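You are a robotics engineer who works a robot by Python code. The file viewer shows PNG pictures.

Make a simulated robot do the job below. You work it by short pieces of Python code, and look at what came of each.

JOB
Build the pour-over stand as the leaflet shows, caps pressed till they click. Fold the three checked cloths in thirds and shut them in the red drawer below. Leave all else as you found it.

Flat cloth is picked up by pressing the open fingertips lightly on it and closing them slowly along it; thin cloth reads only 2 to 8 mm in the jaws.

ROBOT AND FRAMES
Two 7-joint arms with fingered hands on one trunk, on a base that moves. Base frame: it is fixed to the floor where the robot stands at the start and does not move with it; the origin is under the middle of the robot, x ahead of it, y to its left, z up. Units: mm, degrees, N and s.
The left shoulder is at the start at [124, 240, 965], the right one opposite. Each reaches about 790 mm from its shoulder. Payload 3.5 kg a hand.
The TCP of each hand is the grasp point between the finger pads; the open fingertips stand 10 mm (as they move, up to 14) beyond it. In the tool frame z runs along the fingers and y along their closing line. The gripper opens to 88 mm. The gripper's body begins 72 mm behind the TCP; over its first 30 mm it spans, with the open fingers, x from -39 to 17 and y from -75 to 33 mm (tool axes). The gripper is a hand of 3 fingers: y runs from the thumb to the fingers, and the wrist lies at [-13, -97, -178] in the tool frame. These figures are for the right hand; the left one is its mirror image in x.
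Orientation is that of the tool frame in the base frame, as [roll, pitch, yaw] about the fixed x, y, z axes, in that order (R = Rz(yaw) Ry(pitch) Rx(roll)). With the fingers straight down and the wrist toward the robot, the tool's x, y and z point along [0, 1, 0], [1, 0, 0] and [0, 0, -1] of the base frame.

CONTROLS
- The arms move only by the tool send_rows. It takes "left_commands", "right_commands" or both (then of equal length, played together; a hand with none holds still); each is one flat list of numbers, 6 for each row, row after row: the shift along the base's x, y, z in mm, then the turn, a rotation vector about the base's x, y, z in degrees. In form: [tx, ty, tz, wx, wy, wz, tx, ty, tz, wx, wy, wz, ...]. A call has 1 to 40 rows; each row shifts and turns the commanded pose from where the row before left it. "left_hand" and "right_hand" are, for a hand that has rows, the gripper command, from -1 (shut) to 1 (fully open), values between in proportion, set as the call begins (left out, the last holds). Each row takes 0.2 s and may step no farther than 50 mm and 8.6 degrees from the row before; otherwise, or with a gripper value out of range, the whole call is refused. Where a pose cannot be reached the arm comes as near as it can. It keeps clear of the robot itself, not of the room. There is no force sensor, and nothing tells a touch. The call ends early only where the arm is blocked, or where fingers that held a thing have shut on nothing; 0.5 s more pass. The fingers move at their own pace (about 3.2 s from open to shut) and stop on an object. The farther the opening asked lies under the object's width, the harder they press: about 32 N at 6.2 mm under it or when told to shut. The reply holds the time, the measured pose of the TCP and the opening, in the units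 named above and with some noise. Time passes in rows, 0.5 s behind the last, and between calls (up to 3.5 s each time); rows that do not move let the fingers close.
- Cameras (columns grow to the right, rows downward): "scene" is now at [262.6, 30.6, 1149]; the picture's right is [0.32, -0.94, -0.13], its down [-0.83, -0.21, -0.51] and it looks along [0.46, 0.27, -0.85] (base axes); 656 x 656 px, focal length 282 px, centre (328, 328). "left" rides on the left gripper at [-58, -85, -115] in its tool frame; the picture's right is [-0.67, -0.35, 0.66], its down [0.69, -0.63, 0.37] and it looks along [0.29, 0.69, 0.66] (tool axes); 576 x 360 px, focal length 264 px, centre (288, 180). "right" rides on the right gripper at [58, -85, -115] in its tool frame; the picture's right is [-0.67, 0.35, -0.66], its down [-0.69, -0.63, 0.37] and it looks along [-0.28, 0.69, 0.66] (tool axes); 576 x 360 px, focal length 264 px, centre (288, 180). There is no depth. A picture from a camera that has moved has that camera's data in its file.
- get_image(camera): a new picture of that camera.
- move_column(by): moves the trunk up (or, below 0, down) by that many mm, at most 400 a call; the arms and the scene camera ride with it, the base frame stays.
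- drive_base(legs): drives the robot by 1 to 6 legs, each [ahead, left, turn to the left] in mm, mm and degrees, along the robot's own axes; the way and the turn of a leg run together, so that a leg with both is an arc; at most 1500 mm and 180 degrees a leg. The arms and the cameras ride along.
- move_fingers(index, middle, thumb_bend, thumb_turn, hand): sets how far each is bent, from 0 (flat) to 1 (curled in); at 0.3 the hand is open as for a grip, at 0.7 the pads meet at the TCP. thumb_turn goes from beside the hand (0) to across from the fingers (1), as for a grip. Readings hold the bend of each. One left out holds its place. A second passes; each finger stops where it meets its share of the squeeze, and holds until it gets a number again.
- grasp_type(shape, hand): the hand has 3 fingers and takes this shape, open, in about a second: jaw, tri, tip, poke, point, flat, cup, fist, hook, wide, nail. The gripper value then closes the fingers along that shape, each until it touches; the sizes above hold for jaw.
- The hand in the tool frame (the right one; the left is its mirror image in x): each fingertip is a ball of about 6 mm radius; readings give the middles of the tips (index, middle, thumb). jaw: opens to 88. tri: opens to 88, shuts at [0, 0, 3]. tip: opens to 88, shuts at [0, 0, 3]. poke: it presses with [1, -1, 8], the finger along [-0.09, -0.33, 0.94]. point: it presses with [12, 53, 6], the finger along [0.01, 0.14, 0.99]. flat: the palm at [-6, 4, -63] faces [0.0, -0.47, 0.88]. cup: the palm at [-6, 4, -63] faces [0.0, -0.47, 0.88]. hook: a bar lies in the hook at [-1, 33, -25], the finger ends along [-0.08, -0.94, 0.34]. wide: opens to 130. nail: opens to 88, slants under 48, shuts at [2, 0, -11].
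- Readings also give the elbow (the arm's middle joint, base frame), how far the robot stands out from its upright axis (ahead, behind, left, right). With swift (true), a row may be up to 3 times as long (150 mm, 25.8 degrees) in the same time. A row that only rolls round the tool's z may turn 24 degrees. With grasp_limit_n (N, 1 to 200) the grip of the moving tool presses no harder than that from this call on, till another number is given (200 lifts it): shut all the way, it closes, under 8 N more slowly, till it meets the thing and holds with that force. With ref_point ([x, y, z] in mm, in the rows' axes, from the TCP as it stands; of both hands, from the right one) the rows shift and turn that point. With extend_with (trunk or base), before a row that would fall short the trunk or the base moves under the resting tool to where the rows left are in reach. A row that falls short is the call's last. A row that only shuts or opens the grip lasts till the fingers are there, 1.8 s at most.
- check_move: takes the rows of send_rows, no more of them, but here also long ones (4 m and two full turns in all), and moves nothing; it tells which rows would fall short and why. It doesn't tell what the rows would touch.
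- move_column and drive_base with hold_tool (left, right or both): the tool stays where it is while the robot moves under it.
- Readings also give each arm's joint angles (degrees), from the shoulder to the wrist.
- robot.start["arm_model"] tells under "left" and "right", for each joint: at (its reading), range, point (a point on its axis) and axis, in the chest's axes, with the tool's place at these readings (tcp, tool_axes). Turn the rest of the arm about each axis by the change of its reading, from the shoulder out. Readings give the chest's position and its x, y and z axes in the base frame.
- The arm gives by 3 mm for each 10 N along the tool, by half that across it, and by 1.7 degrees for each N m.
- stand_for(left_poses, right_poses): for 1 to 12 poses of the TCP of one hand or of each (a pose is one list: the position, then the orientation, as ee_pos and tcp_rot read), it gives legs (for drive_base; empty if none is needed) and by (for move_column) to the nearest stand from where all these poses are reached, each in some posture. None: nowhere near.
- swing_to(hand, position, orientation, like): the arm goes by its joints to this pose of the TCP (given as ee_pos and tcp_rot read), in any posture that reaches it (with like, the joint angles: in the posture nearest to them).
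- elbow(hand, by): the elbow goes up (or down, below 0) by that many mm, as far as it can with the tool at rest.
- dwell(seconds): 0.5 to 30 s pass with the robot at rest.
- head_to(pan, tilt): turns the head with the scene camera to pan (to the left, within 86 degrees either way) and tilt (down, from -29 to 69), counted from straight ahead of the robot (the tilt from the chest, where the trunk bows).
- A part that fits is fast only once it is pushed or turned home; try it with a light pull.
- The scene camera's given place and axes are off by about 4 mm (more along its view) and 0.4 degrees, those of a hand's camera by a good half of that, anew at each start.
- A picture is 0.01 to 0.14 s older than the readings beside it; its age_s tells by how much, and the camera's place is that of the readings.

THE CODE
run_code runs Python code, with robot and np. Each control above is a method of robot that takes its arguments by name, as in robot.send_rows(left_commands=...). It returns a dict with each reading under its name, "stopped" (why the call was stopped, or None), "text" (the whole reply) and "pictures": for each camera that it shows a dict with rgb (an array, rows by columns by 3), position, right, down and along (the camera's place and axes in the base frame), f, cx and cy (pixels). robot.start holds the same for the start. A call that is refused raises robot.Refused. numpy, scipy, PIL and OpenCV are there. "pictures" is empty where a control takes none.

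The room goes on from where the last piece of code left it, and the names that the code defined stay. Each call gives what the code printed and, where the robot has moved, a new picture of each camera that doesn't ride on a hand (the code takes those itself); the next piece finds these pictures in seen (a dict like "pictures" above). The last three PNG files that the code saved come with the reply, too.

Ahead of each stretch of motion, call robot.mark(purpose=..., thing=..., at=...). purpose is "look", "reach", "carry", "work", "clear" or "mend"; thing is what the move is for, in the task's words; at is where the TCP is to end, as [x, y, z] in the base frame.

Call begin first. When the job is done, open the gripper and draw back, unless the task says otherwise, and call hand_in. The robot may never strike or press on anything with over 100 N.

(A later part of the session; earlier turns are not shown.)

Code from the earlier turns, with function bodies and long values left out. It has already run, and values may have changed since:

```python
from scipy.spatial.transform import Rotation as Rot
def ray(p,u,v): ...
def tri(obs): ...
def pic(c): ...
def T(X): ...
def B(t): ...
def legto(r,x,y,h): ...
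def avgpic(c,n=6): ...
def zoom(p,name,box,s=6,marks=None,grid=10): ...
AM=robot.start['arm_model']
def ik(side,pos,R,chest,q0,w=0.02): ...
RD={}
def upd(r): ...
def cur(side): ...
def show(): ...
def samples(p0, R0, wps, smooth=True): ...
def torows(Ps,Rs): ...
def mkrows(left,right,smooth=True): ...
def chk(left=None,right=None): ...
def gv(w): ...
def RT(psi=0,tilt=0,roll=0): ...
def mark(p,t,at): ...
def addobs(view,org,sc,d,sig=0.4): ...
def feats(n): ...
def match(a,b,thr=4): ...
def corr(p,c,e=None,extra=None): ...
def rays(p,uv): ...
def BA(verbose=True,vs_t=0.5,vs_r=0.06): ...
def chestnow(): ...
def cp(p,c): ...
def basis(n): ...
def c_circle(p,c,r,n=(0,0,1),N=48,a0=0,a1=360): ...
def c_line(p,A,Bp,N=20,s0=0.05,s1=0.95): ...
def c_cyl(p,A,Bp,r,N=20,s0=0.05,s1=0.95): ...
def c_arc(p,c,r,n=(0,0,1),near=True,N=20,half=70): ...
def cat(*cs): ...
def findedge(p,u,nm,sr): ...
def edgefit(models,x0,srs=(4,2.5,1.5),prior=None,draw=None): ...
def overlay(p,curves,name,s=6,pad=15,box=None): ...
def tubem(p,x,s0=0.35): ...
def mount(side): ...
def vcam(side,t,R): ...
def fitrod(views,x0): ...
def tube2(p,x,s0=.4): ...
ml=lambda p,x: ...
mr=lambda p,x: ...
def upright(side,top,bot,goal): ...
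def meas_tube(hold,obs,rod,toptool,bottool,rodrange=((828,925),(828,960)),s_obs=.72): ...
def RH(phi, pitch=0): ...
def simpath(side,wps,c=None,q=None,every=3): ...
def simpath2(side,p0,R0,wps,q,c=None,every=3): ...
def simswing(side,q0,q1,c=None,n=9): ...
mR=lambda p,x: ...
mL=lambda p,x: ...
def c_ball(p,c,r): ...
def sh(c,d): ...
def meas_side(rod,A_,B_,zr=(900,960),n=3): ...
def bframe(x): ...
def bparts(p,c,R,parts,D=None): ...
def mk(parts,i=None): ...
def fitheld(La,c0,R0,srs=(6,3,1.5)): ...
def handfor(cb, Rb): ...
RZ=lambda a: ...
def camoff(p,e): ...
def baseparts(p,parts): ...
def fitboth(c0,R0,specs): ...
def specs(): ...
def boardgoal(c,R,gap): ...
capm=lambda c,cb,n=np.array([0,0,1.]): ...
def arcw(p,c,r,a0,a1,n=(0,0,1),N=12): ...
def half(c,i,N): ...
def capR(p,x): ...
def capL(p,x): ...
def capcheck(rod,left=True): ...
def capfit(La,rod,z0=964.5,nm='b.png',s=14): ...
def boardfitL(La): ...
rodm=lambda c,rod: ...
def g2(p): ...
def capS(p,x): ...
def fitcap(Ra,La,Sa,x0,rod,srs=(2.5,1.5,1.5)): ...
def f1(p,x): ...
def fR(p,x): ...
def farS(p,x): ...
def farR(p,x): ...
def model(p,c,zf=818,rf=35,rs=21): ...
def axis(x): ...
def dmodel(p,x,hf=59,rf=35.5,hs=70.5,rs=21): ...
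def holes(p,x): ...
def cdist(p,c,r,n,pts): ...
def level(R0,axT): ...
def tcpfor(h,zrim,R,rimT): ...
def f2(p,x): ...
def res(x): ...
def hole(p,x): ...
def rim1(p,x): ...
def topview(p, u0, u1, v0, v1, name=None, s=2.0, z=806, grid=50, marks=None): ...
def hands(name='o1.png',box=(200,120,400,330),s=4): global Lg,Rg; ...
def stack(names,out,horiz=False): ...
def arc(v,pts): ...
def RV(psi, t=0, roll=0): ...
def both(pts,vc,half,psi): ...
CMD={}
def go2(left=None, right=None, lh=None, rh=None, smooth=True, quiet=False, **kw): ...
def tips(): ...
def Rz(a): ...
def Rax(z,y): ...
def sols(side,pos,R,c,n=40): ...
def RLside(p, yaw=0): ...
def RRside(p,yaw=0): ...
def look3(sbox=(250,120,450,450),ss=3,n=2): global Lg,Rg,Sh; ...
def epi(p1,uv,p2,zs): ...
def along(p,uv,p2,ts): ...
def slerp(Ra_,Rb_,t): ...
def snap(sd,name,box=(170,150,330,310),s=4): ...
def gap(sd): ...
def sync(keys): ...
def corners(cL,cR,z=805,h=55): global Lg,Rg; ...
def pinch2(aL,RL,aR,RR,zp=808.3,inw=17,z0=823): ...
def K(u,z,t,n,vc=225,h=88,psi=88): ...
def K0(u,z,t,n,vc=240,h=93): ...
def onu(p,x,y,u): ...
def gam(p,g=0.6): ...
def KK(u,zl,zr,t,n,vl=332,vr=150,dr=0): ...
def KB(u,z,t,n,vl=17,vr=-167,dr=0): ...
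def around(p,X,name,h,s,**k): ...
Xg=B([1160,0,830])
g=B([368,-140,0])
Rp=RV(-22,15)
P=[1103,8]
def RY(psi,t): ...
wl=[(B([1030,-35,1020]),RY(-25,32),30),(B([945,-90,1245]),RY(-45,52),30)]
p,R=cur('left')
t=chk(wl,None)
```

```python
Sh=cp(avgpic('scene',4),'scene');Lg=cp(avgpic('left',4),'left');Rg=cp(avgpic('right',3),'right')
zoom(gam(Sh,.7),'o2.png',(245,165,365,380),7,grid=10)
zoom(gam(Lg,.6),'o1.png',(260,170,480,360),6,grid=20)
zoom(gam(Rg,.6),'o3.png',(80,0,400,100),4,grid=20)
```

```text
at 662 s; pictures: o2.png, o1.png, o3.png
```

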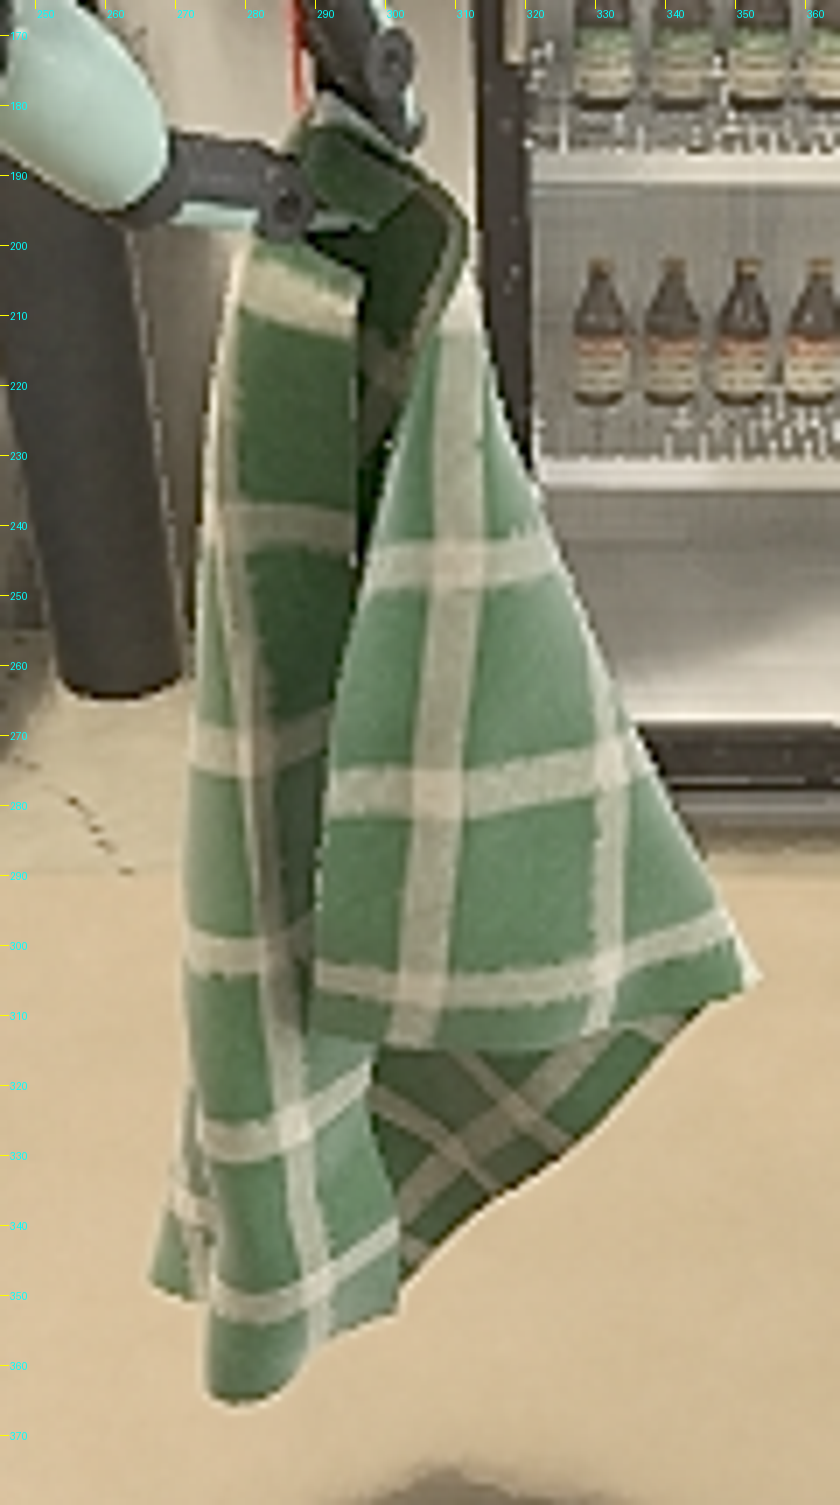

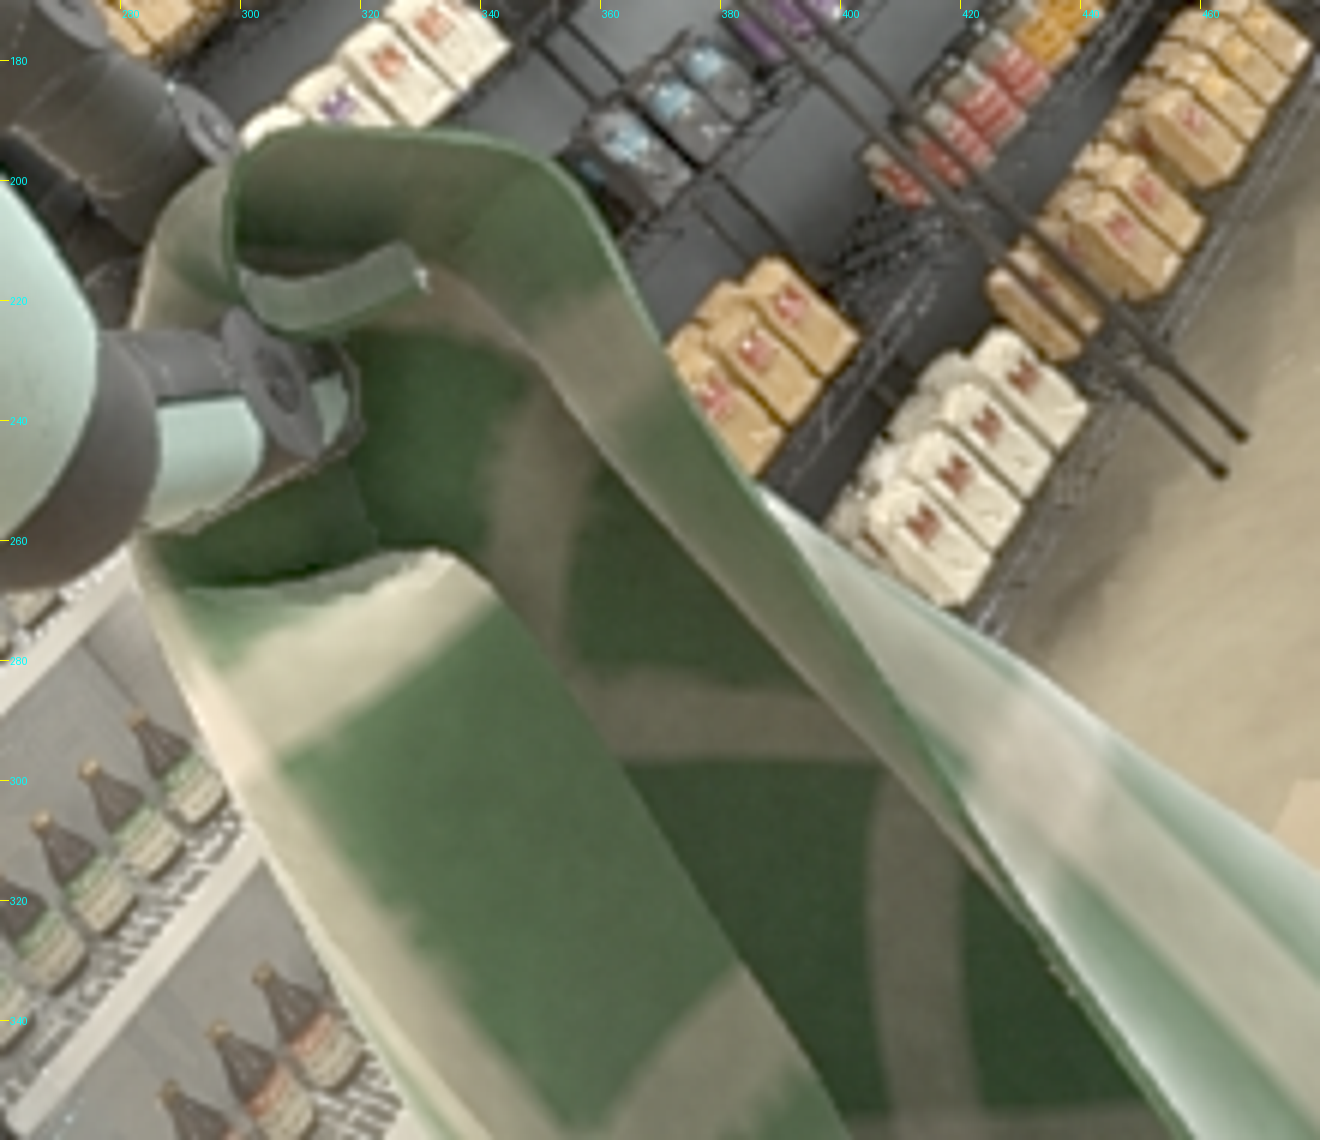

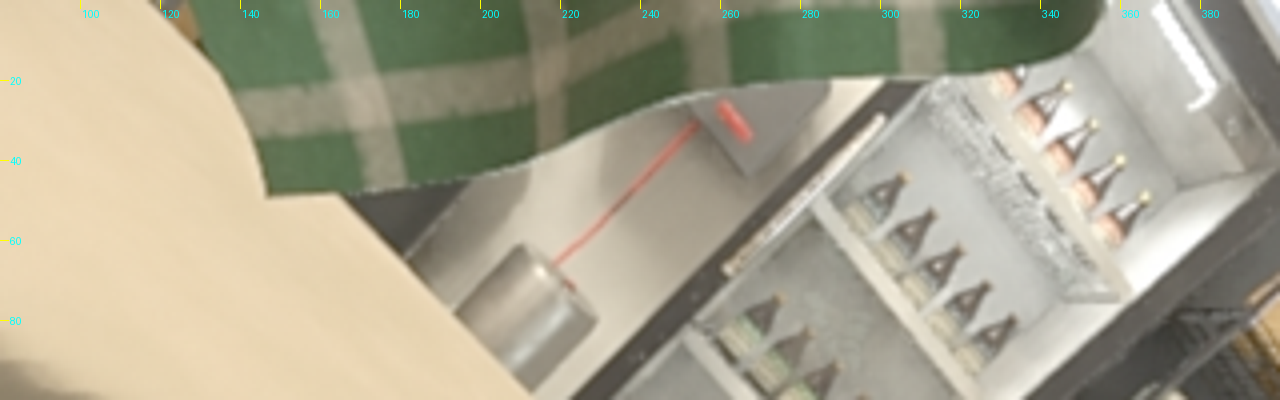

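```python
from scipy.optimize import least_squares
# (row s along short edge, col along long edge): pixel
G={(50,0):(306.3,211),(100,0):(297.5,247.5),(150,0):(291.7,278.3),(200,0):(290,304.3),(222,0):(289.5,312.5),
   (100,24):(309.7,245.3),(150,24):(307.3,278.3),(200,24):(305.3,306.4),(222,24):(304,314.5),
   (150,74):(331.7,274.3),(200,74):(331.7,304),(222,74):(330.7,312),(200,124):(349,297),(222,124):(351.5,305)}
XB,e=tri([(Sh,306.3,211),(Lg,367,222)]);print('B edge',T(XB).round(0),e)
XC,e=tri([(Sh,297.5,247.5),(Lg,413,296)]);print('C edge',T(XC).round(0),e)
ks=list(G);rs=[ray(Sh,*G[k]) for k in ks]
def f(d):
    X={k:o+di*r for k,(o,r),di in zip(ks,rs,d)};res=[]
    for a in ks:
        for b in ks:
            if a<b:
                L=np.hypot(a[0]-b[0],a[1]-b[1])
                if L<=72: res.append((np.linalg.norm(X[a]-X[b])-L*0.98)*(1 if a[0]==b[0] or a[1]==b[1] else .5))
    res+=list(0.5*(X[(50,0)]-XB))
    return res
for g0 in(0,1,-1):
    d0=[np.linalg.norm(B([940+g0*k[1]*.5,-110,1265-k[0]])-rs[0][0]) for k in ks]
    s=least_squares(f,d0);print(round(s.cost,1),{k:T(o+di*r).round(0).astype(int).tolist() for k,(o,r),di in zip(ks,rs,s.x)})
topview(Sh,820,1120,-260,20,'o1.png',s=3,z=804,grid=25)
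print(tri([(Sh,352,305),(Rg,355,5)]),T(tri([(Sh,352,305),(Rg,355,5)])[0]))
print(T(tri([(Sh,326,329),(Rg,257,24)])[0]),tri([(Sh,326,329),(Rg,257,24)])[1])
```

```text
B edge [ 917. -106. 1225.] [[-0.2, -1.0], [2.2, 1.3]]
C edge [ 911.  -93. 1184.] [[0.4, -5.3], [14.8, 12.4]]
22.4 {(50, 0): [917, -106, 1223], (100, 0): [910, -92, 1176], (150, 0): [909, -80, 1128], (200, 0): [910, -73, 1079], (222, 0): [915, -70, 1059], (100, 24): [928, -108, 1172], (150, 24): [916, -103, 1124], (200, 24): [910, -98, 1075], (222, 24): [916, -94, 1055], (150, 74): [946, -140, 1114], (200, 74): [930, -141, 1066], (222, 74): [934, -139, 1046], (200, 124): [965, -172, 1057], (222, 124): [965, -178, 1039]}
22.4 {(50, 0): [917, -106, 1223], (100, 0): [910, -92, 1176], (150, 0): [909, -80, 1128], (200, 0): [910, -73, 1079], (222, 0): [915, -70, 1059], (100, 24): [928, -108, 1172], (150, 24): [916, -103, 1124], (200, 24): [910, -98, 1075], (222, 24): [916, -94, 1055], (150, 74): [946, -140, 1114], (200, 74): [930, -141, 1066], (222, 74): [934, -139, 1046], (200, 124): [965, -172, 1057], (222, 124): [965, -178, 1039]}
237.2 {(50, 0): [921, -105, 1222], (100, 0): [919, -91, 1172], (150, 0): [916, -79, 1124], (200, 0): [916, -72, 1075], (222, 0): [921, -69, 1055], (100, 24): [938, -107, 1167], (150, 24): [925, -102, 1119], (200, 24): [915, -97, 1072], (222, 24): [919, -94, 1052], (150, 74): [907, -140, 1136], (200, 74): [901, -140, 1087], (222, 74): [904, -139, 1069], (200, 124): [872, -164, 1120], (222, 124): [879, -169, 1101]}
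(array([ 973.56,   42.75, 1044.19]), [[0.6, -0.0], [-0.8, -1.0]]) [ 957.91 -179.02 1044.19]
[ 974.31 -131.    972.21] [[0.3, -0.1], [-0.6, -0.5]]
at 662 s; pictures: o1.png
```

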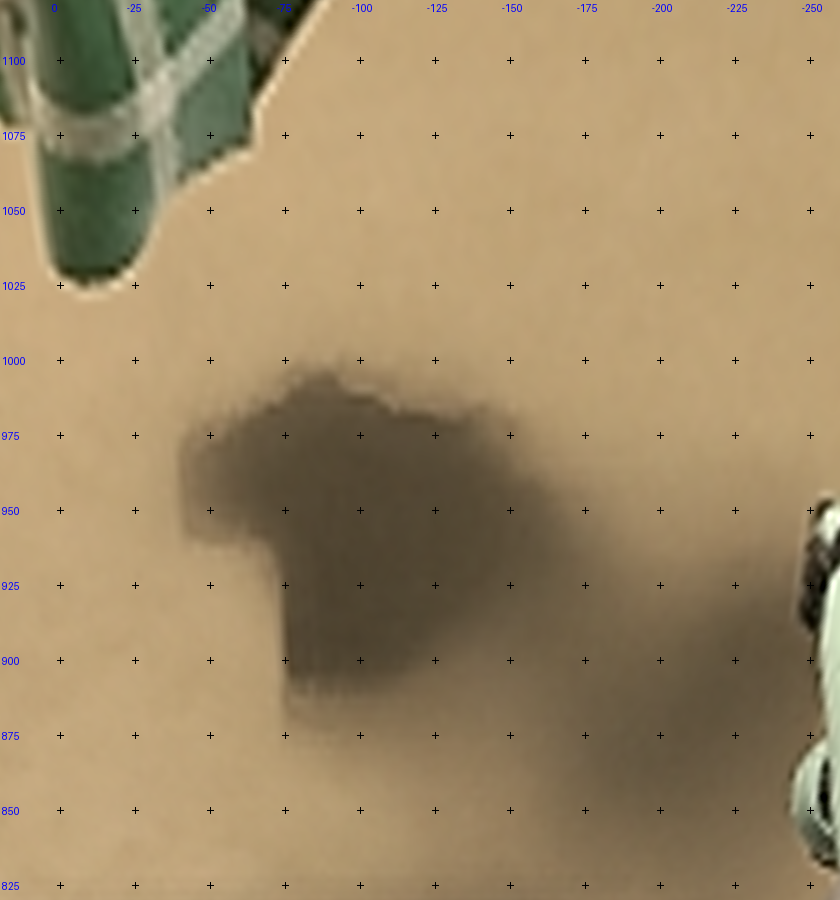

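```python
print(T(tri([(Sh,296,206),(Lg,336,262)])[0]),tri([(Sh,296,206),(Lg,336,262)])[1],T(tri([(Sh,296,241),(Lg,386,337)])[0]),tri([(Sh,296,241),(Lg,386,337)])[1])
wl=[(B([935,-70,1245]),RY(15,52),10,6)]
wr=[(B([800,-190,980]),slerp(RV(0,30),RH(15),.5),25),(B([800,-110,1078]),RH(15),25)]
for sd,w in(('left',wl),('right',wr+[(B([905,-85,1078]),RH(15),25)])):
    p,R=cur(sd);print(sd);simpath2(sd,p,R,w,np.array(RD[sd+'_joint angles'],float),every=3)
print(AM['right']['range'])
t=chk(wl,wr)
```

```text
[ 944.61  -89.9  1219.72] [[0.2, 0.9], [-1.9, -1.2]] [ 952.78  -85.5  1168.68] [[0.1, -0.9], [2.0, 2.2]]
left
0 [ 945.  -90. 1245.] [ 96.  69. -62. 109.  52. -25.  65.] 0.0 elb [ 663.  299. 1219.] wr [ 813.   61. 1277.]
3 [ 942.  -85. 1245.] [ 95.  65. -57. 116.  44. -56.  88.] 0.0 elb [ 678.  285. 1210.] wr [ 773.   23. 1278.]
6 [ 940.  -79. 1245.] [ 99.  58. -58. 119.  48. -88. 105.] 0.0 elb [ 699.  253. 1217.] wr [ 747.  -24. 1278.]
9 [ 937.  -74. 1245.] [ 102.   48.  -60.  116.   58. -119.  121.] 0.0 elb [ 721.  206. 1220.] wr [ 737.  -75. 1278.]
11 [ 935.  -70. 1245.] [ 103.   41.  -59.  111.   68. -141.  133.] 0.0 elb [ 734.  171. 1213.] wr [ 739. -109. 1278.]
right
0 [ 828. -237.  899.] [  39.   38.  -54.  134.   20. -112.  106.] 0.0 elb [ 602. -521.  927.] wr [ 655. -249. 1004.]
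3 [ 816. -217.  934.] [  34.   31.  -53.  137.    8. -114.  119.] 0.0 elb [ 582. -495.  897.] wr [ 629. -235. 1010.]
6 [ 804. -197.  968.] [  30.   23.  -54.  137.   -6. -115.  132.] 0.0 elb [ 564. -455.  872.] wr [ 607. -209. 1015.]
9 [ 800. -167. 1008.] [  30.   11.  -56.  133.  -19. -117.  146.] 0.0 elb [ 558. -392.  858.] wr [ 598. -163. 1026.]
12 [ 800. -133. 1050.] [  32.   -3.  -56.  124.  -31. -119.  162.] 0.0 elb [ 555. -320.  861.] wr [ 599. -105. 1047.]
15 [ 821. -105. 1078.] [  34.  -15.  -50.  112.  -41. -114.  171.] 0.0 elb [ 551. -262.  878.] wr [ 624.  -57. 1065.]
18 [ 884.  -90. 1078.] [  40.  -17.  -40.  100.  -42. -104.  171.] 0.0 elb [ 575. -247.  897.] wr [ 687.  -42. 1065.]
19 [ 905.  -85. 1078.] [  43.  -18.  -37.   96.  -43. -100.  171.] 0.0 elb [ 582. -240.  905.] wr [ 708.  -37. 1065.]
[[-66.0, 170.0], [-23.0, 147.0], [-147.0, 147.0], [2.0, 144.0], [-164.0, 164.0], [-164.0, 164.0], [-172.0, 172.0]]
14 right hand would fall short: row 14 (row 14: the arm would meet the robot's body; short by 8.0 mm and 3.0 degrees; another posture of the arm reaches the last pose; with extend_with the robot looks for a place from which the rows are in reach)
left fingertips at the last pose, as now bent (base frame): [[935.0, 143.0, 1248.0], [928.0, 155.0, 1248.0], [925.0, 142.0, 1239.0]]
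right fingertips at the last pose, as now bent (base frame): [[816.0, 59.0, 1083.0], [816.0, 59.0, 1069.0], [797.0, 93.0, 1078.0]]
at 662 s; pictures: scene
```

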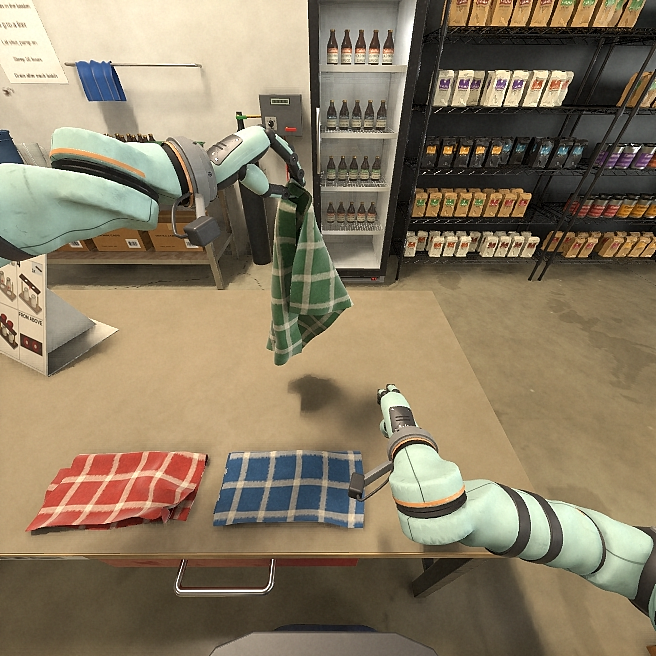

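```python
def RHr(phi,rho=0,pit=0):
    R=RH(phi)
    R=Rot.from_rotvec(np.radians(pit)*np.cross([0,0,1.],R[:,2])).as_matrix()@R
    return Rot.from_rotvec(np.radians(rho)*R[:,2]).as_matrix()@R
print(np.round(Rz(-13.1)@RHr(0,-30,0),2), np.round(Rz(-13.1)@RHr(0,0,20),2))
def endq(sd,w):
    p,R=cur(sd);q=np.array(RD[sd+'_joint angles'],float);c=chestnow();Ps,Rs=samples(p,R,w,False);em=0
    for P_,R_ in zip(Ps,Rs): q,e,pts=ik(sd,P_,R_,c,q);em=max(em,e)
    return q.round(0),round(em,1),T(pts[3]).round(0),T(pts[5]).round(0)
for pos in([960,-70,1245],[980,-120,1245],[960,0,1245]):
  for psi,t in((20,52),(35,52),(35,70),(45,70)):
    print('L',pos,psi,t,*endq('left',[(B(pos),RY(psi,t),30)]))
for pos in([935,-90,1078],[955,-140,1078]):
  for phi in(20,35,45):
    for rho in(0,-30):
      print('R',pos,phi,rho,*endq('right',[(B(pos),RHr(phi,rho),30)]))
```

```text
[[ 0.   -0.    1.  ]
 [ 0.5  -0.87  0.  ]
 [ 0.87  0.5  -0.  ]] [[ 0.34  0.    0.94]
 [-0.   -1.   -0.  ]
 [ 0.94  0.   -0.34]]
L [960, -70, 1245] 20 52 [ 101.   36.  -58.  103.   63. -142.  130.] 0.0 [ 741.  149. 1201.] [ 768. -126. 1278.]
L [960, -70, 1245] 35 52 [  93.   18.  -42.   90.   50. -163.  129.] 0.0 [ 748.   72. 1136.] [ 789. -174. 1278.]
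L [960, -70, 1245] 35 70 [  89.   21.  -52.   94.   22. -146.  117.] 0.0 [ 748.   92. 1116.] [ 789. -174. 1215.]
L [960, -70, 1245] 45 70 [  91.   15.  -50.   84.   22. -155.  121.] 0.0 [ 745.   59. 1115.] [ 809. -203. 1215.]
L [980, -120, 1245] 20 52 [ 104.   27.  -58.   90.   55. -136.  125.] 0.0 [ 746.   97. 1199.] [ 788. -176. 1278.]
L [980, -120, 1245] 35 52 [ 104.   15.  -53.   75.   56. -155.  135.] 0.0 [ 742.   38. 1182.] [ 809. -224. 1278.]
L [980, -120, 1245] 35 70 [  95.   13.  -54.   79.   19. -141.  118.] 0.0 [ 744.   43. 1132.] [ 809. -224. 1215.]
L [980, -120, 1245] 45 70 [  98.    7.  -53.   66.   20. -148.  123.] 0.0 [ 735.    8. 1138.] [ 829. -253. 1215.]
L [960, 0, 1245] 20 52 [ 100.   50.  -59.  112.   63. -133.  127.] 0.0 [ 718.  219. 1212.] [ 768.  -56. 1278.]
L [960, 0, 1245] 35 52 [ 108.   44.  -69.  102.   89. -163.  157.] 0.0 [ 727.  174. 1240.] [ 789. -104. 1278.]
L [960, 0, 1245] 35 70 [  85.   33.  -50.  105.   25. -144.  116.] 0.0 [ 741.  160. 1114.] [ 789. -104. 1215.]
L [960, 0, 1245] 45 70 [  86.   27.  -49.   96.   24. -154.  119.] 0.0 [ 745.  127. 1109.] [ 809. -133. 1215.]
R [935, -90, 1078] 20 0 [ 47. -11. -36.  96. -34. -97. 171.] 0.0 [ 611. -268.  911.] [ 735.  -60. 1065.]
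R [935, -90, 1078] 20 -30 [  54.    5.  -51.   96.  -33. -100.  165.] 0.0 [ 659. -339.  930.] [ 741.  -78. 1018.]
R [935, -90, 1078] 35 0 [ 47.   1. -39. 106. -18. -90. 167.] 0.0 [ 633. -331.  907.] [ 734. -113. 1065.]
R [935, -90, 1078] 35 -30 [ 52.  14. -50. 104. -32. -82. 161.] 0.0 [ 659. -387.  928.] [ 745. -129. 1018.]
R [935, -90, 1078] 45 0 [ 46.   6. -37. 110. -11. -78. 159.] 0.0 [ 633. -359.  904.] [ 741. -147. 1065.]
R [935, -90, 1078] 45 -30 [ 50.  19. -48. 107. -32. -67. 157.] 0.0 [ 654. -413.  926.] [ 754. -161. 1018.]
R [955, -140, 1078] 20 0 [ 48.  -2. -35. 101. -26. -98. 171.] 0.0 [ 630. -316.  908.] [ 755. -110. 1065.]
R [955, -140, 1078] 20 -30 [ 52.  13. -48. 100. -32. -95. 163.] 0.0 [ 660. -381.  928.] [ 761. -128. 1018.]
R [955, -140, 1078] 35 0 [ 45.   8. -34. 110. -14. -85. 163.] 0.0 [ 634. -368.  904.] [ 754. -163. 1065.]
R [955, -140, 1078] 35 -30 [ 49.  21. -46. 107. -31. -75. 159.] 0.0 [ 653. -427.  928.] [ 765. -179. 1018.]
R [955, -140, 1078] 45 0 [ 44.  13. -31. 113.  -6. -73. 155.] 0.0 [ 631. -395.  903.] [ 761. -197. 1065.]
R [955, -140, 1078] 45 -30 [ 46.  24. -42. 108. -31. -59. 155.] 0.0 [ 643. -449.  925.] [ 774. -211. 1018.]
at 662 s; pictures: none, as the robot has not moved
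```

```python
wl=[(B([960,-60,1245]),RY(25,55),10,5)]
Rr=RHr(28,-25)
wr=[(B([830,-200,985]),slerp(RV(0,30),Rr,.5),20),(B([840,-140,1078]),Rr,20)]
p,R=cur('right');simpath2('right',p,R,wr,np.array(RD['right_joint angles'],float),every=3)
t=chk(wl,wr+[(B([950,-85,1078]),Rr,25)])
if 'every row' in t:
    mark('reach','green checked cloth',B([840,-140,1078]))
    go2(wl,wr,rh=gv(44));tips()
```

```text
0 [ 828. -237.  899.] [  39.   38.  -54.  134.   20. -112.  106.] 0.0 elb [ 602. -521.  927.] wr [ 655. -249. 1004.]
3 [ 829. -215.  951.] [  36.   36.  -53.  137.    5. -105.  120.] 0.0 elb [ 593. -515.  916.] wr [ 639. -248. 1012.]
6 [ 832. -190. 1000.] [  36.   30.  -53.  136.  -11. -101.  134.] 0.0 elb [ 591. -486.  899.] wr [ 632. -226. 1014.]
9 [ 837. -160. 1047.] [  37.   21.  -54.  130.  -24. -100.  147.] 0.0 elb [ 599. -437.  887.] wr [ 637. -185. 1019.]
11 [ 840. -140. 1078.] [  40.   13.  -54.  125.  -32. -100.  157.] 0.0 elb [ 606. -398.  884.] wr [ 644. -151. 1025.]
16 every row is in reach
left fingertips at the last pose, as now bent (base frame): [[956.0, 159.0, 1249.0], [948.0, 170.0, 1249.0], [947.0, 157.0, 1239.0]]
right fingertips at the last pose, as now bent (base frame): [[957.0, 123.0, 1090.0], [961.0, 118.0, 1078.0], [935.0, 147.0, 1069.0]]
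left T [ 959.86  -60.53 1245.1 ] rpy [125.2  -0.1 128.2] grip 5.5 q [  98.   33.  -54.  102.   61. -153.  133.] elbow [ 748.  137. 1178.]
right T [ 839.86 -140.31 1078.2 ] rpy [ 89.8 -65.  131.2] grip 43.0 q [ 39.  13. -54. 126. -34. -99. 155.] elbow [ 602. -395.  880.]
t 665.9 base [ 369.16 -134.78] 13.1 chest [410.3, -43.2, 1136.5]
left gap 13.6 [[-5.5, 7.0, 2.8], [8.9, 6.1, 4.0], [0.6, -7.0, 2.5]]
right gap 56.0 [[5.0, 27.6, 3.2], [-9.0, 28.1, 3.6], [0.2, -28.1, 2.2]]
at 666 s; pictures: scene
```

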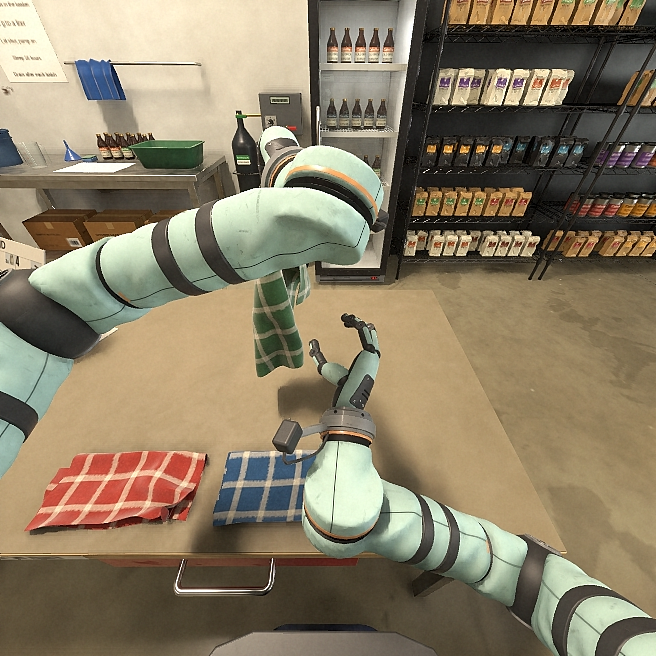

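```python
Sh=cp(avgpic('scene',3),'scene');Lg=cp(avgpic('left',2),'left');Rg=cp(avgpic('right',3),'right')
zoom(gam(Sh,.7),'o2.png',(210,165,390,400),6,grid=10)
zoom(gam(Rg,.7),'o1.png',(0,0,576,360),2,grid=50)
zoom(gam(Lg,.7),'o3.png',(250,150,576,360),3,grid=50)
```

```text
at 668 s; pictures: o2.png, o1.png, o3.png
```

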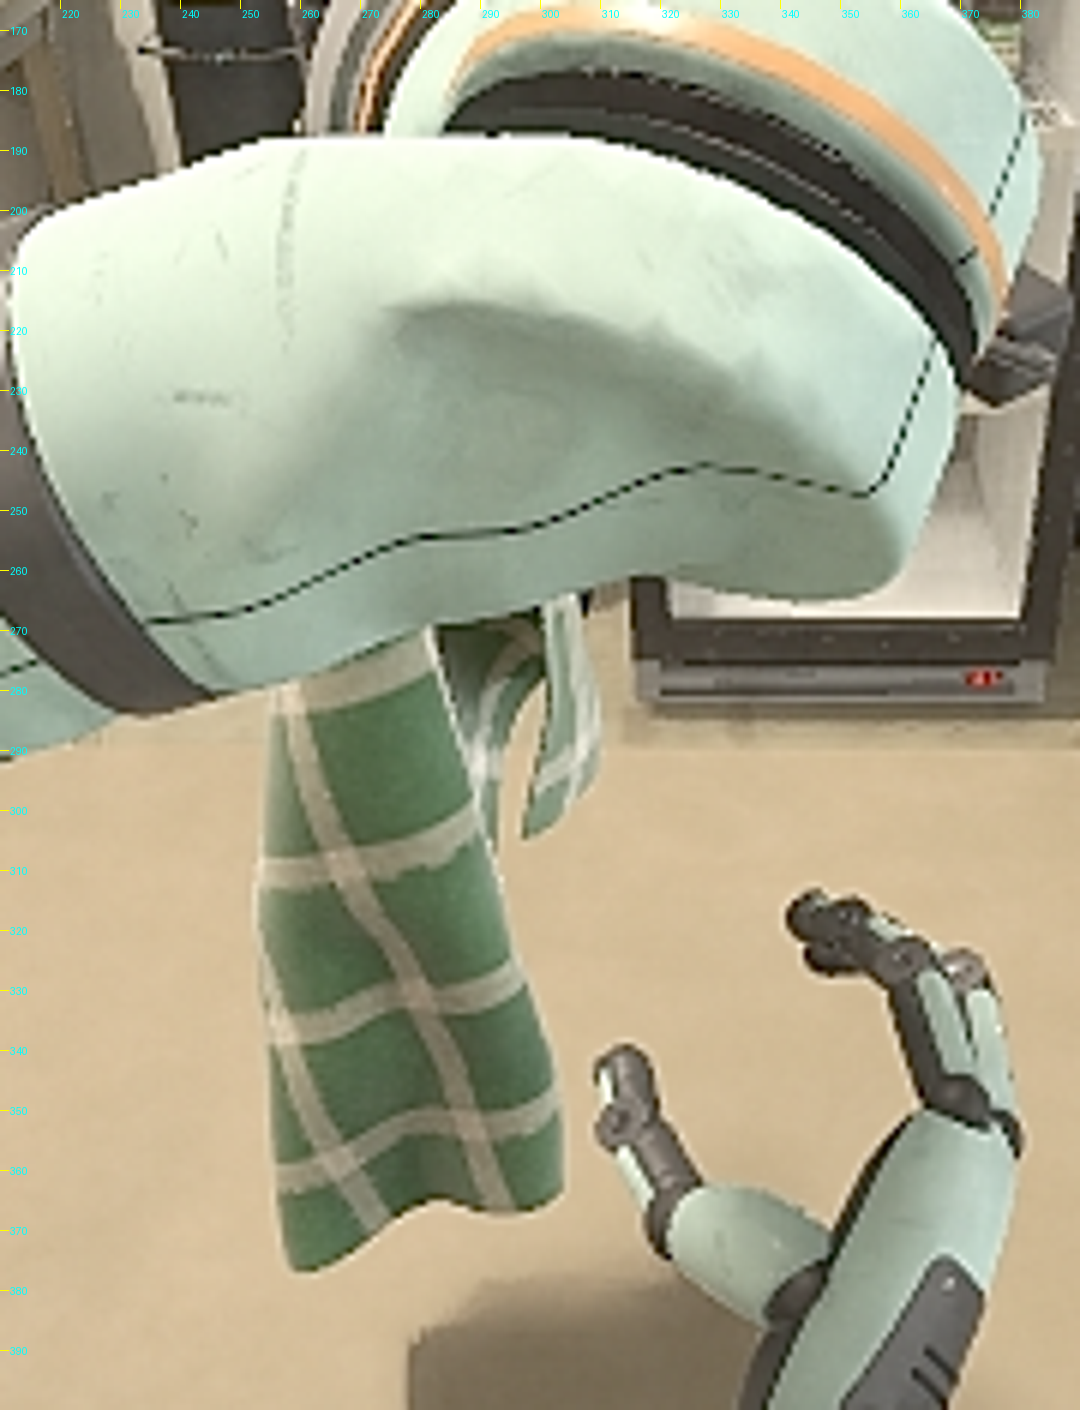

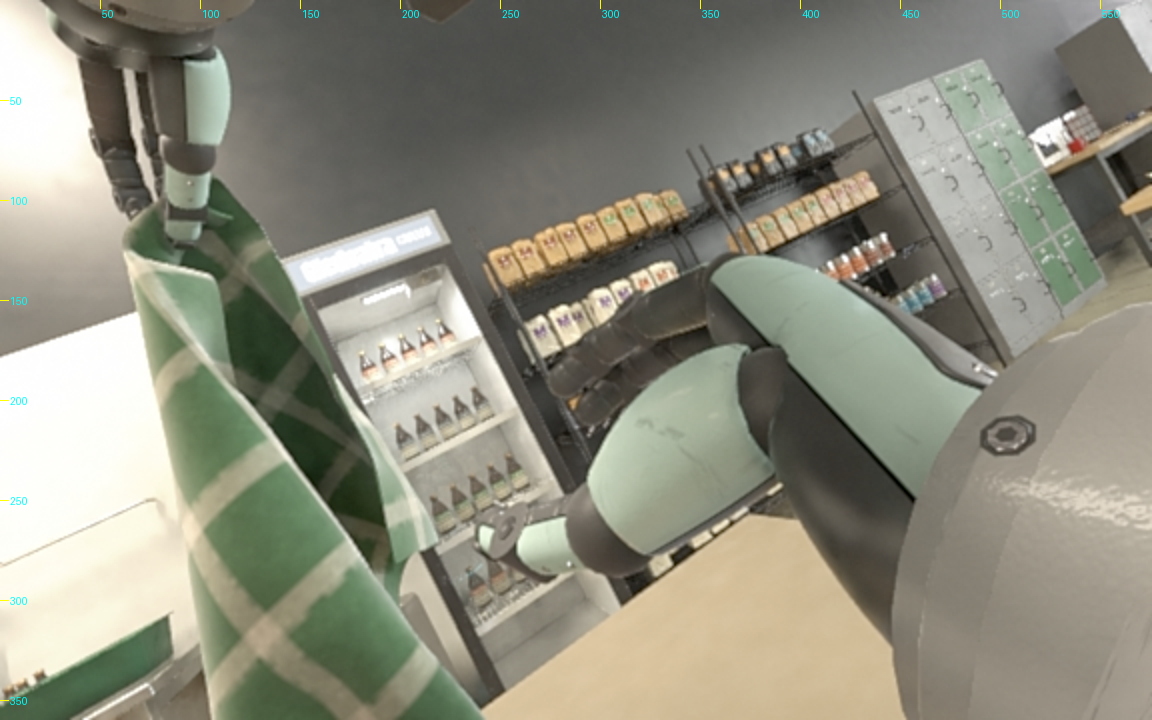

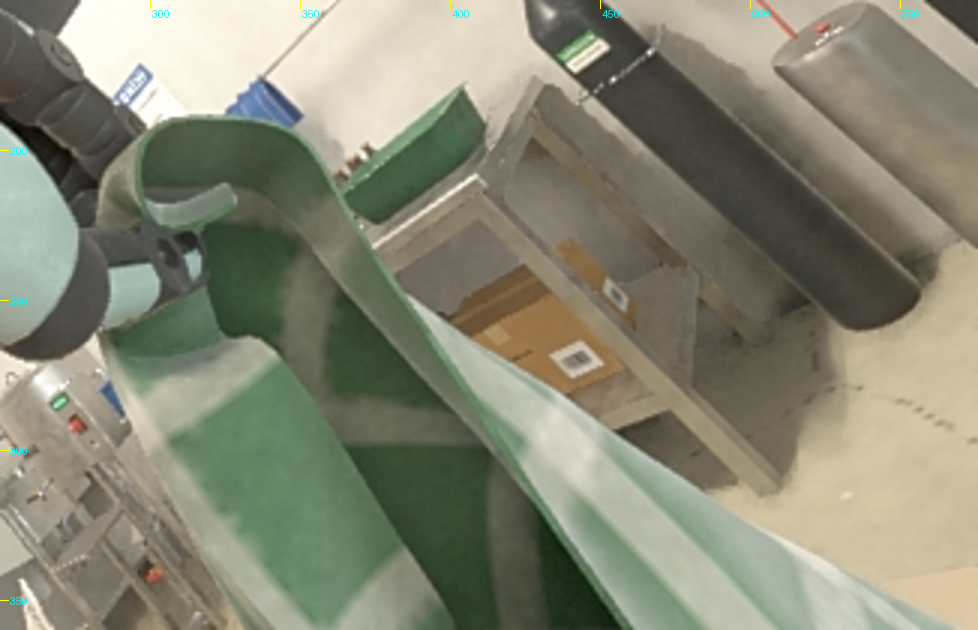

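```python
Sh=cp(avgpic('scene',4),'scene');Rg=cp(avgpic('right',4),'right')
zoom(gam(Sh,.7),'a.png',(270,255,330,345),10,grid=10);zoom(gam(Rg,.8),'b.png',(140,180,250,330),6,grid=10);stack(['a.png','b.png'],'o1.png',True)
for nm,o in[('corner',[(Sh,297,304.5),(Rg,197,282)]),('Eedge',[(Sh,298.7,295.5),(Rg,193,261)]),('long1',[(Sh,281,271),(Rg,137,220)]),('long2',[(Sh,289.5,301),(Rg,177,276)])]:
    X,e=tri(o);print(nm,T(X).round(0),e)
```

```text
corner [ 933.  -81. 1060.] [[-0.2, -0.0], [0.3, -0.2]]
Eedge [ 936.  -85. 1077.] [[-0.0, -0.0], [0.1, -0.0]]
long1 [ 927.  -63. 1128.] [[0.2, -0.0], [-0.3, 0.1]]
long2 [ 925.  -71. 1074.] [[-0.0, 0.0], [0.0, -0.0]]
at 668 s; pictures: o1.png
```

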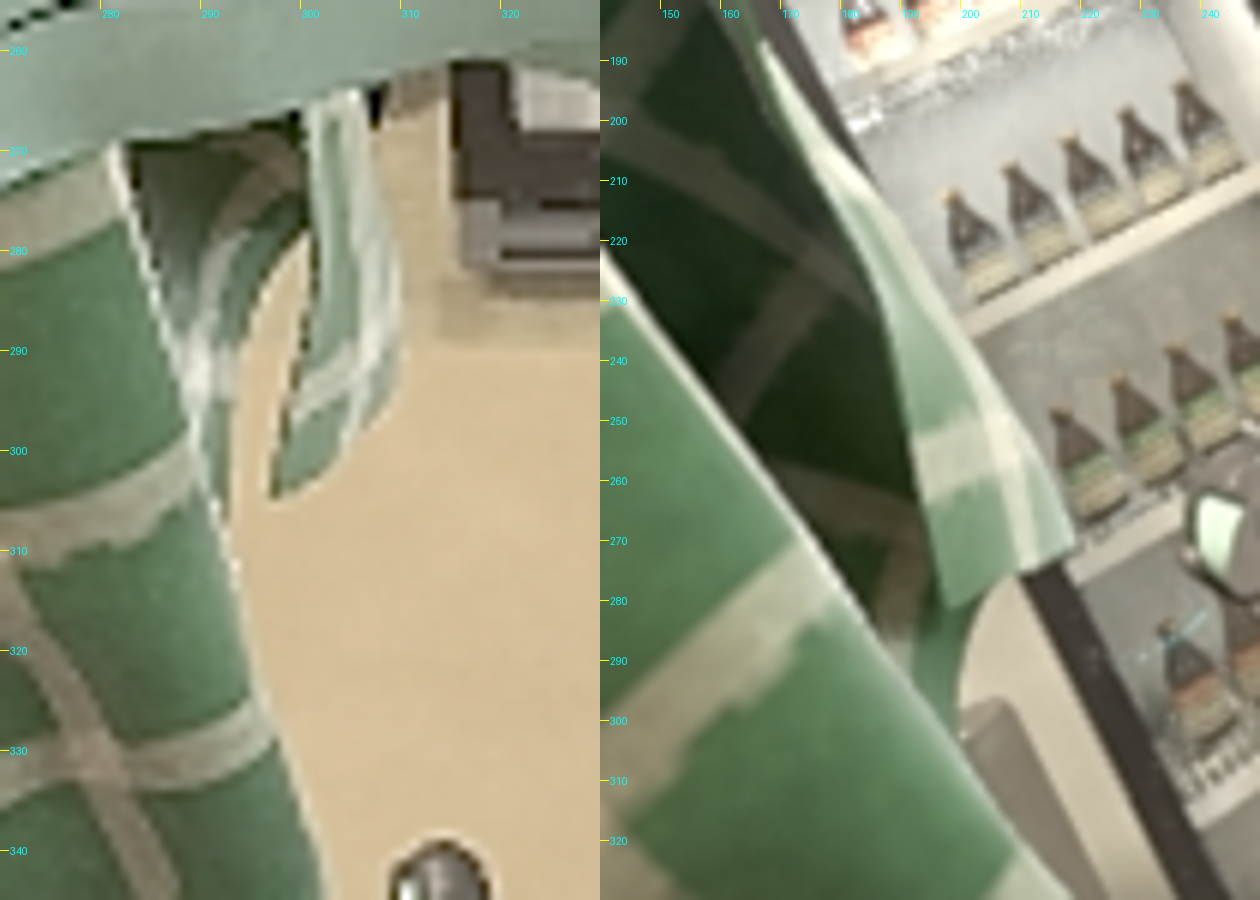

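```python
for nm,o in[('x1',[(Sh,306,290),(Rg,206,253)]),('b1',[(Sh,304.7,299.5),(Rg,210.5,275)])]:
    X,e=tri(o);print(nm,T(X).round(0),e)
Rr=RHr(15,-30)
wr=[(B([900,-98,1083]),Rr,15),(B([933,-96,1083]),Rr,9),(B([955,-101,1083]),Rr,7)]
p,R=cur('right');simpath2('right',p,R,wr,np.array(RD['right_joint angles'],float),every=3)
t=chk(None,wr)
if 'every row' in t:
    mark('reach','green checked cloth',B([955,-101,1083]))
    go2(None,wr,rh=gv(36));tips()
    Sh=cp(avgpic('scene',2),'scene');Rg=cp(avgpic('right',2),'right')
    zoom(gam(Sh,.7),'a.png',(260,255,340,345),9,grid=10);zoom(gam(Rg,.8),'b.png',(170,130,340,320),5,grid=10);stack(['a.png','b.png'],'o1.png',True)
```

```text
x1 [ 953.  -97. 1077.] [[0.1, 0.0], [-0.3, 0.1]]
b1 [ 953.  -93. 1057.] [[-0.4, -0.0], [0.7, -0.3]]
0 [ 840. -140. 1078.] [ 39.  13. -53. 125. -33. -99. 156.] 0.0 elb [ 603. -395.  880.] wr [ 644. -151. 1025.]
3 [ 876. -115. 1081.] [  45.    5.  -52.  111.  -37. -102.  157.] 0.0 elb [ 622. -351.  894.] wr [ 681. -102. 1025.]
6 [ 908.  -98. 1083.] [  50.    1.  -49.   99.  -39. -103.  160.] 0.0 elb [ 637. -321.  911.] wr [ 716.  -69. 1023.]
9 [ 933.  -96. 1083.] [  52.    1.  -48.   94.  -39. -101.  162.] 0.0 elb [ 648. -319.  921.] wr [ 741.  -67. 1023.]
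12 [ 950. -100. 1083.] [ 54.   1. -47.  91. -38. -99. 163.] 0.0 elb [ 654. -321.  927.] wr [ 758.  -71. 1023.]
13 [ 955. -101. 1083.] [ 54.   2. -46.  90. -38. -98. 163.] 0.0 elb [ 657. -322.  929.] wr [ 763.  -72. 1023.]
13 every row is in reach
right fingertips at the last pose, as now bent (base frame): [[967.0, 100.0, 1101.0], [970.0, 94.0, 1089.0], [944.0, 140.0, 1069.0]]
left T [ 959.66  -60.07 1244.6 ] rpy [125.1  -0.1 128.2] grip 5.5 q [  98.   33.  -54.  102.   61. -153.  133.] elbow [ 748.  137. 1177.]
right T [ 955.17 -101.43 1083.1 ] rpy [ 90.4 -60.3 117.6] grip 36.3 q [  54.    2.  -46.   92.  -37. -100.  163.] elbow [ 657. -322.  930.]
t 671.3 base [ 369.16 -134.78] 13.1 chest [410.6, -42.7, 1136.8]
left gap 13.6 [[-5.5, 7.0, 2.8], [8.9, 6.1, 4.0], [0.6, -7.0, 2.5]]
right gap 49.4 [[5.1, 24.1, 2.7], [-9.4, 24.0, 3.0], [0.1, -25.3, 1.8]]
at 673 s; pictures: scene, o1.png
```

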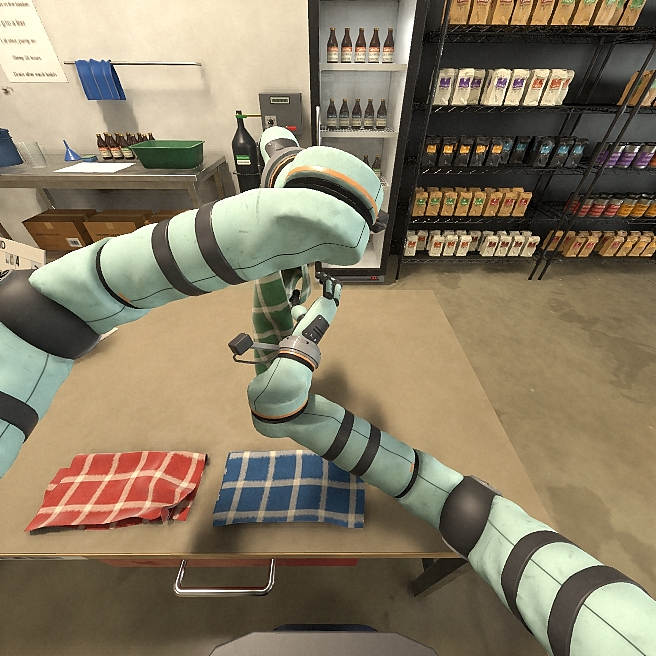

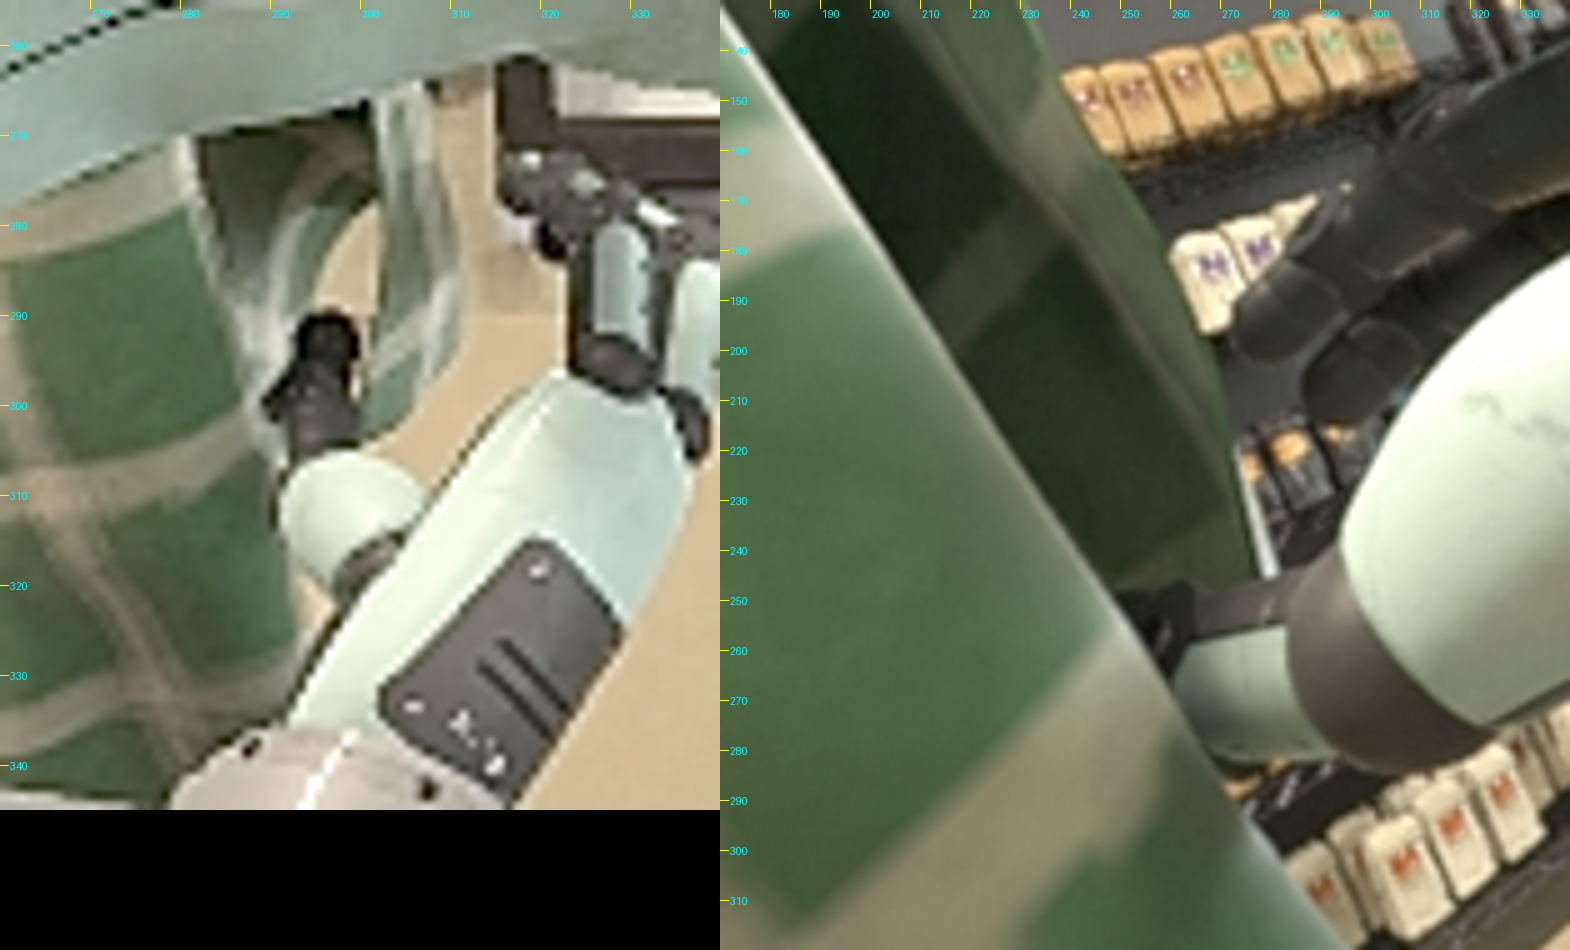

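```python
go2(None,[(B([959,-100,1082]),Rr,2),('wait',7)],rh=-1,grasp_limit_n=7,smooth=False);tips()
Sh=cp(avgpic('scene',2),'scene');Rg=cp(avgpic('right',2),'right')
zoom(gam(Sh,.7),'a.png',(260,255,340,345),9,grid=10);zoom(gam(Rg,.8),'b.png',(170,130,340,320),5,grid=10);stack(['a.png','b.png'],'o1.png',True)
```

```text
left T [ 959.78  -60.   1244.5 ] rpy [125.1  -0.1 128.2] grip 5.5 q [  98.   33.  -54.  102.   61. -153.  133.] elbow [ 748.  137. 1177.]
right T [ 958.98 -100.06 1082.  ] rpy [ 90.4 -60.3 117.6] grip 0.0 q [ 55.   2. -46.  91. -37. -99. 163.] elbow [ 658. -321.  931.]
t 675.6 base [ 369.16 -134.78] 13.1 chest [410.7, -42.7, 1136.8]
left gap 13.6 [[-5.5, 7.0, 2.8], [8.9, 6.1, 4.0], [0.6, -7.0, 2.5]]
right gap 9.1 [[4.9, 0.6, 2.4], [-9.9, -0.2, 4.9], [0.7, -8.9, 4.0]]
at 677 s; pictures: scene, o1.png
```

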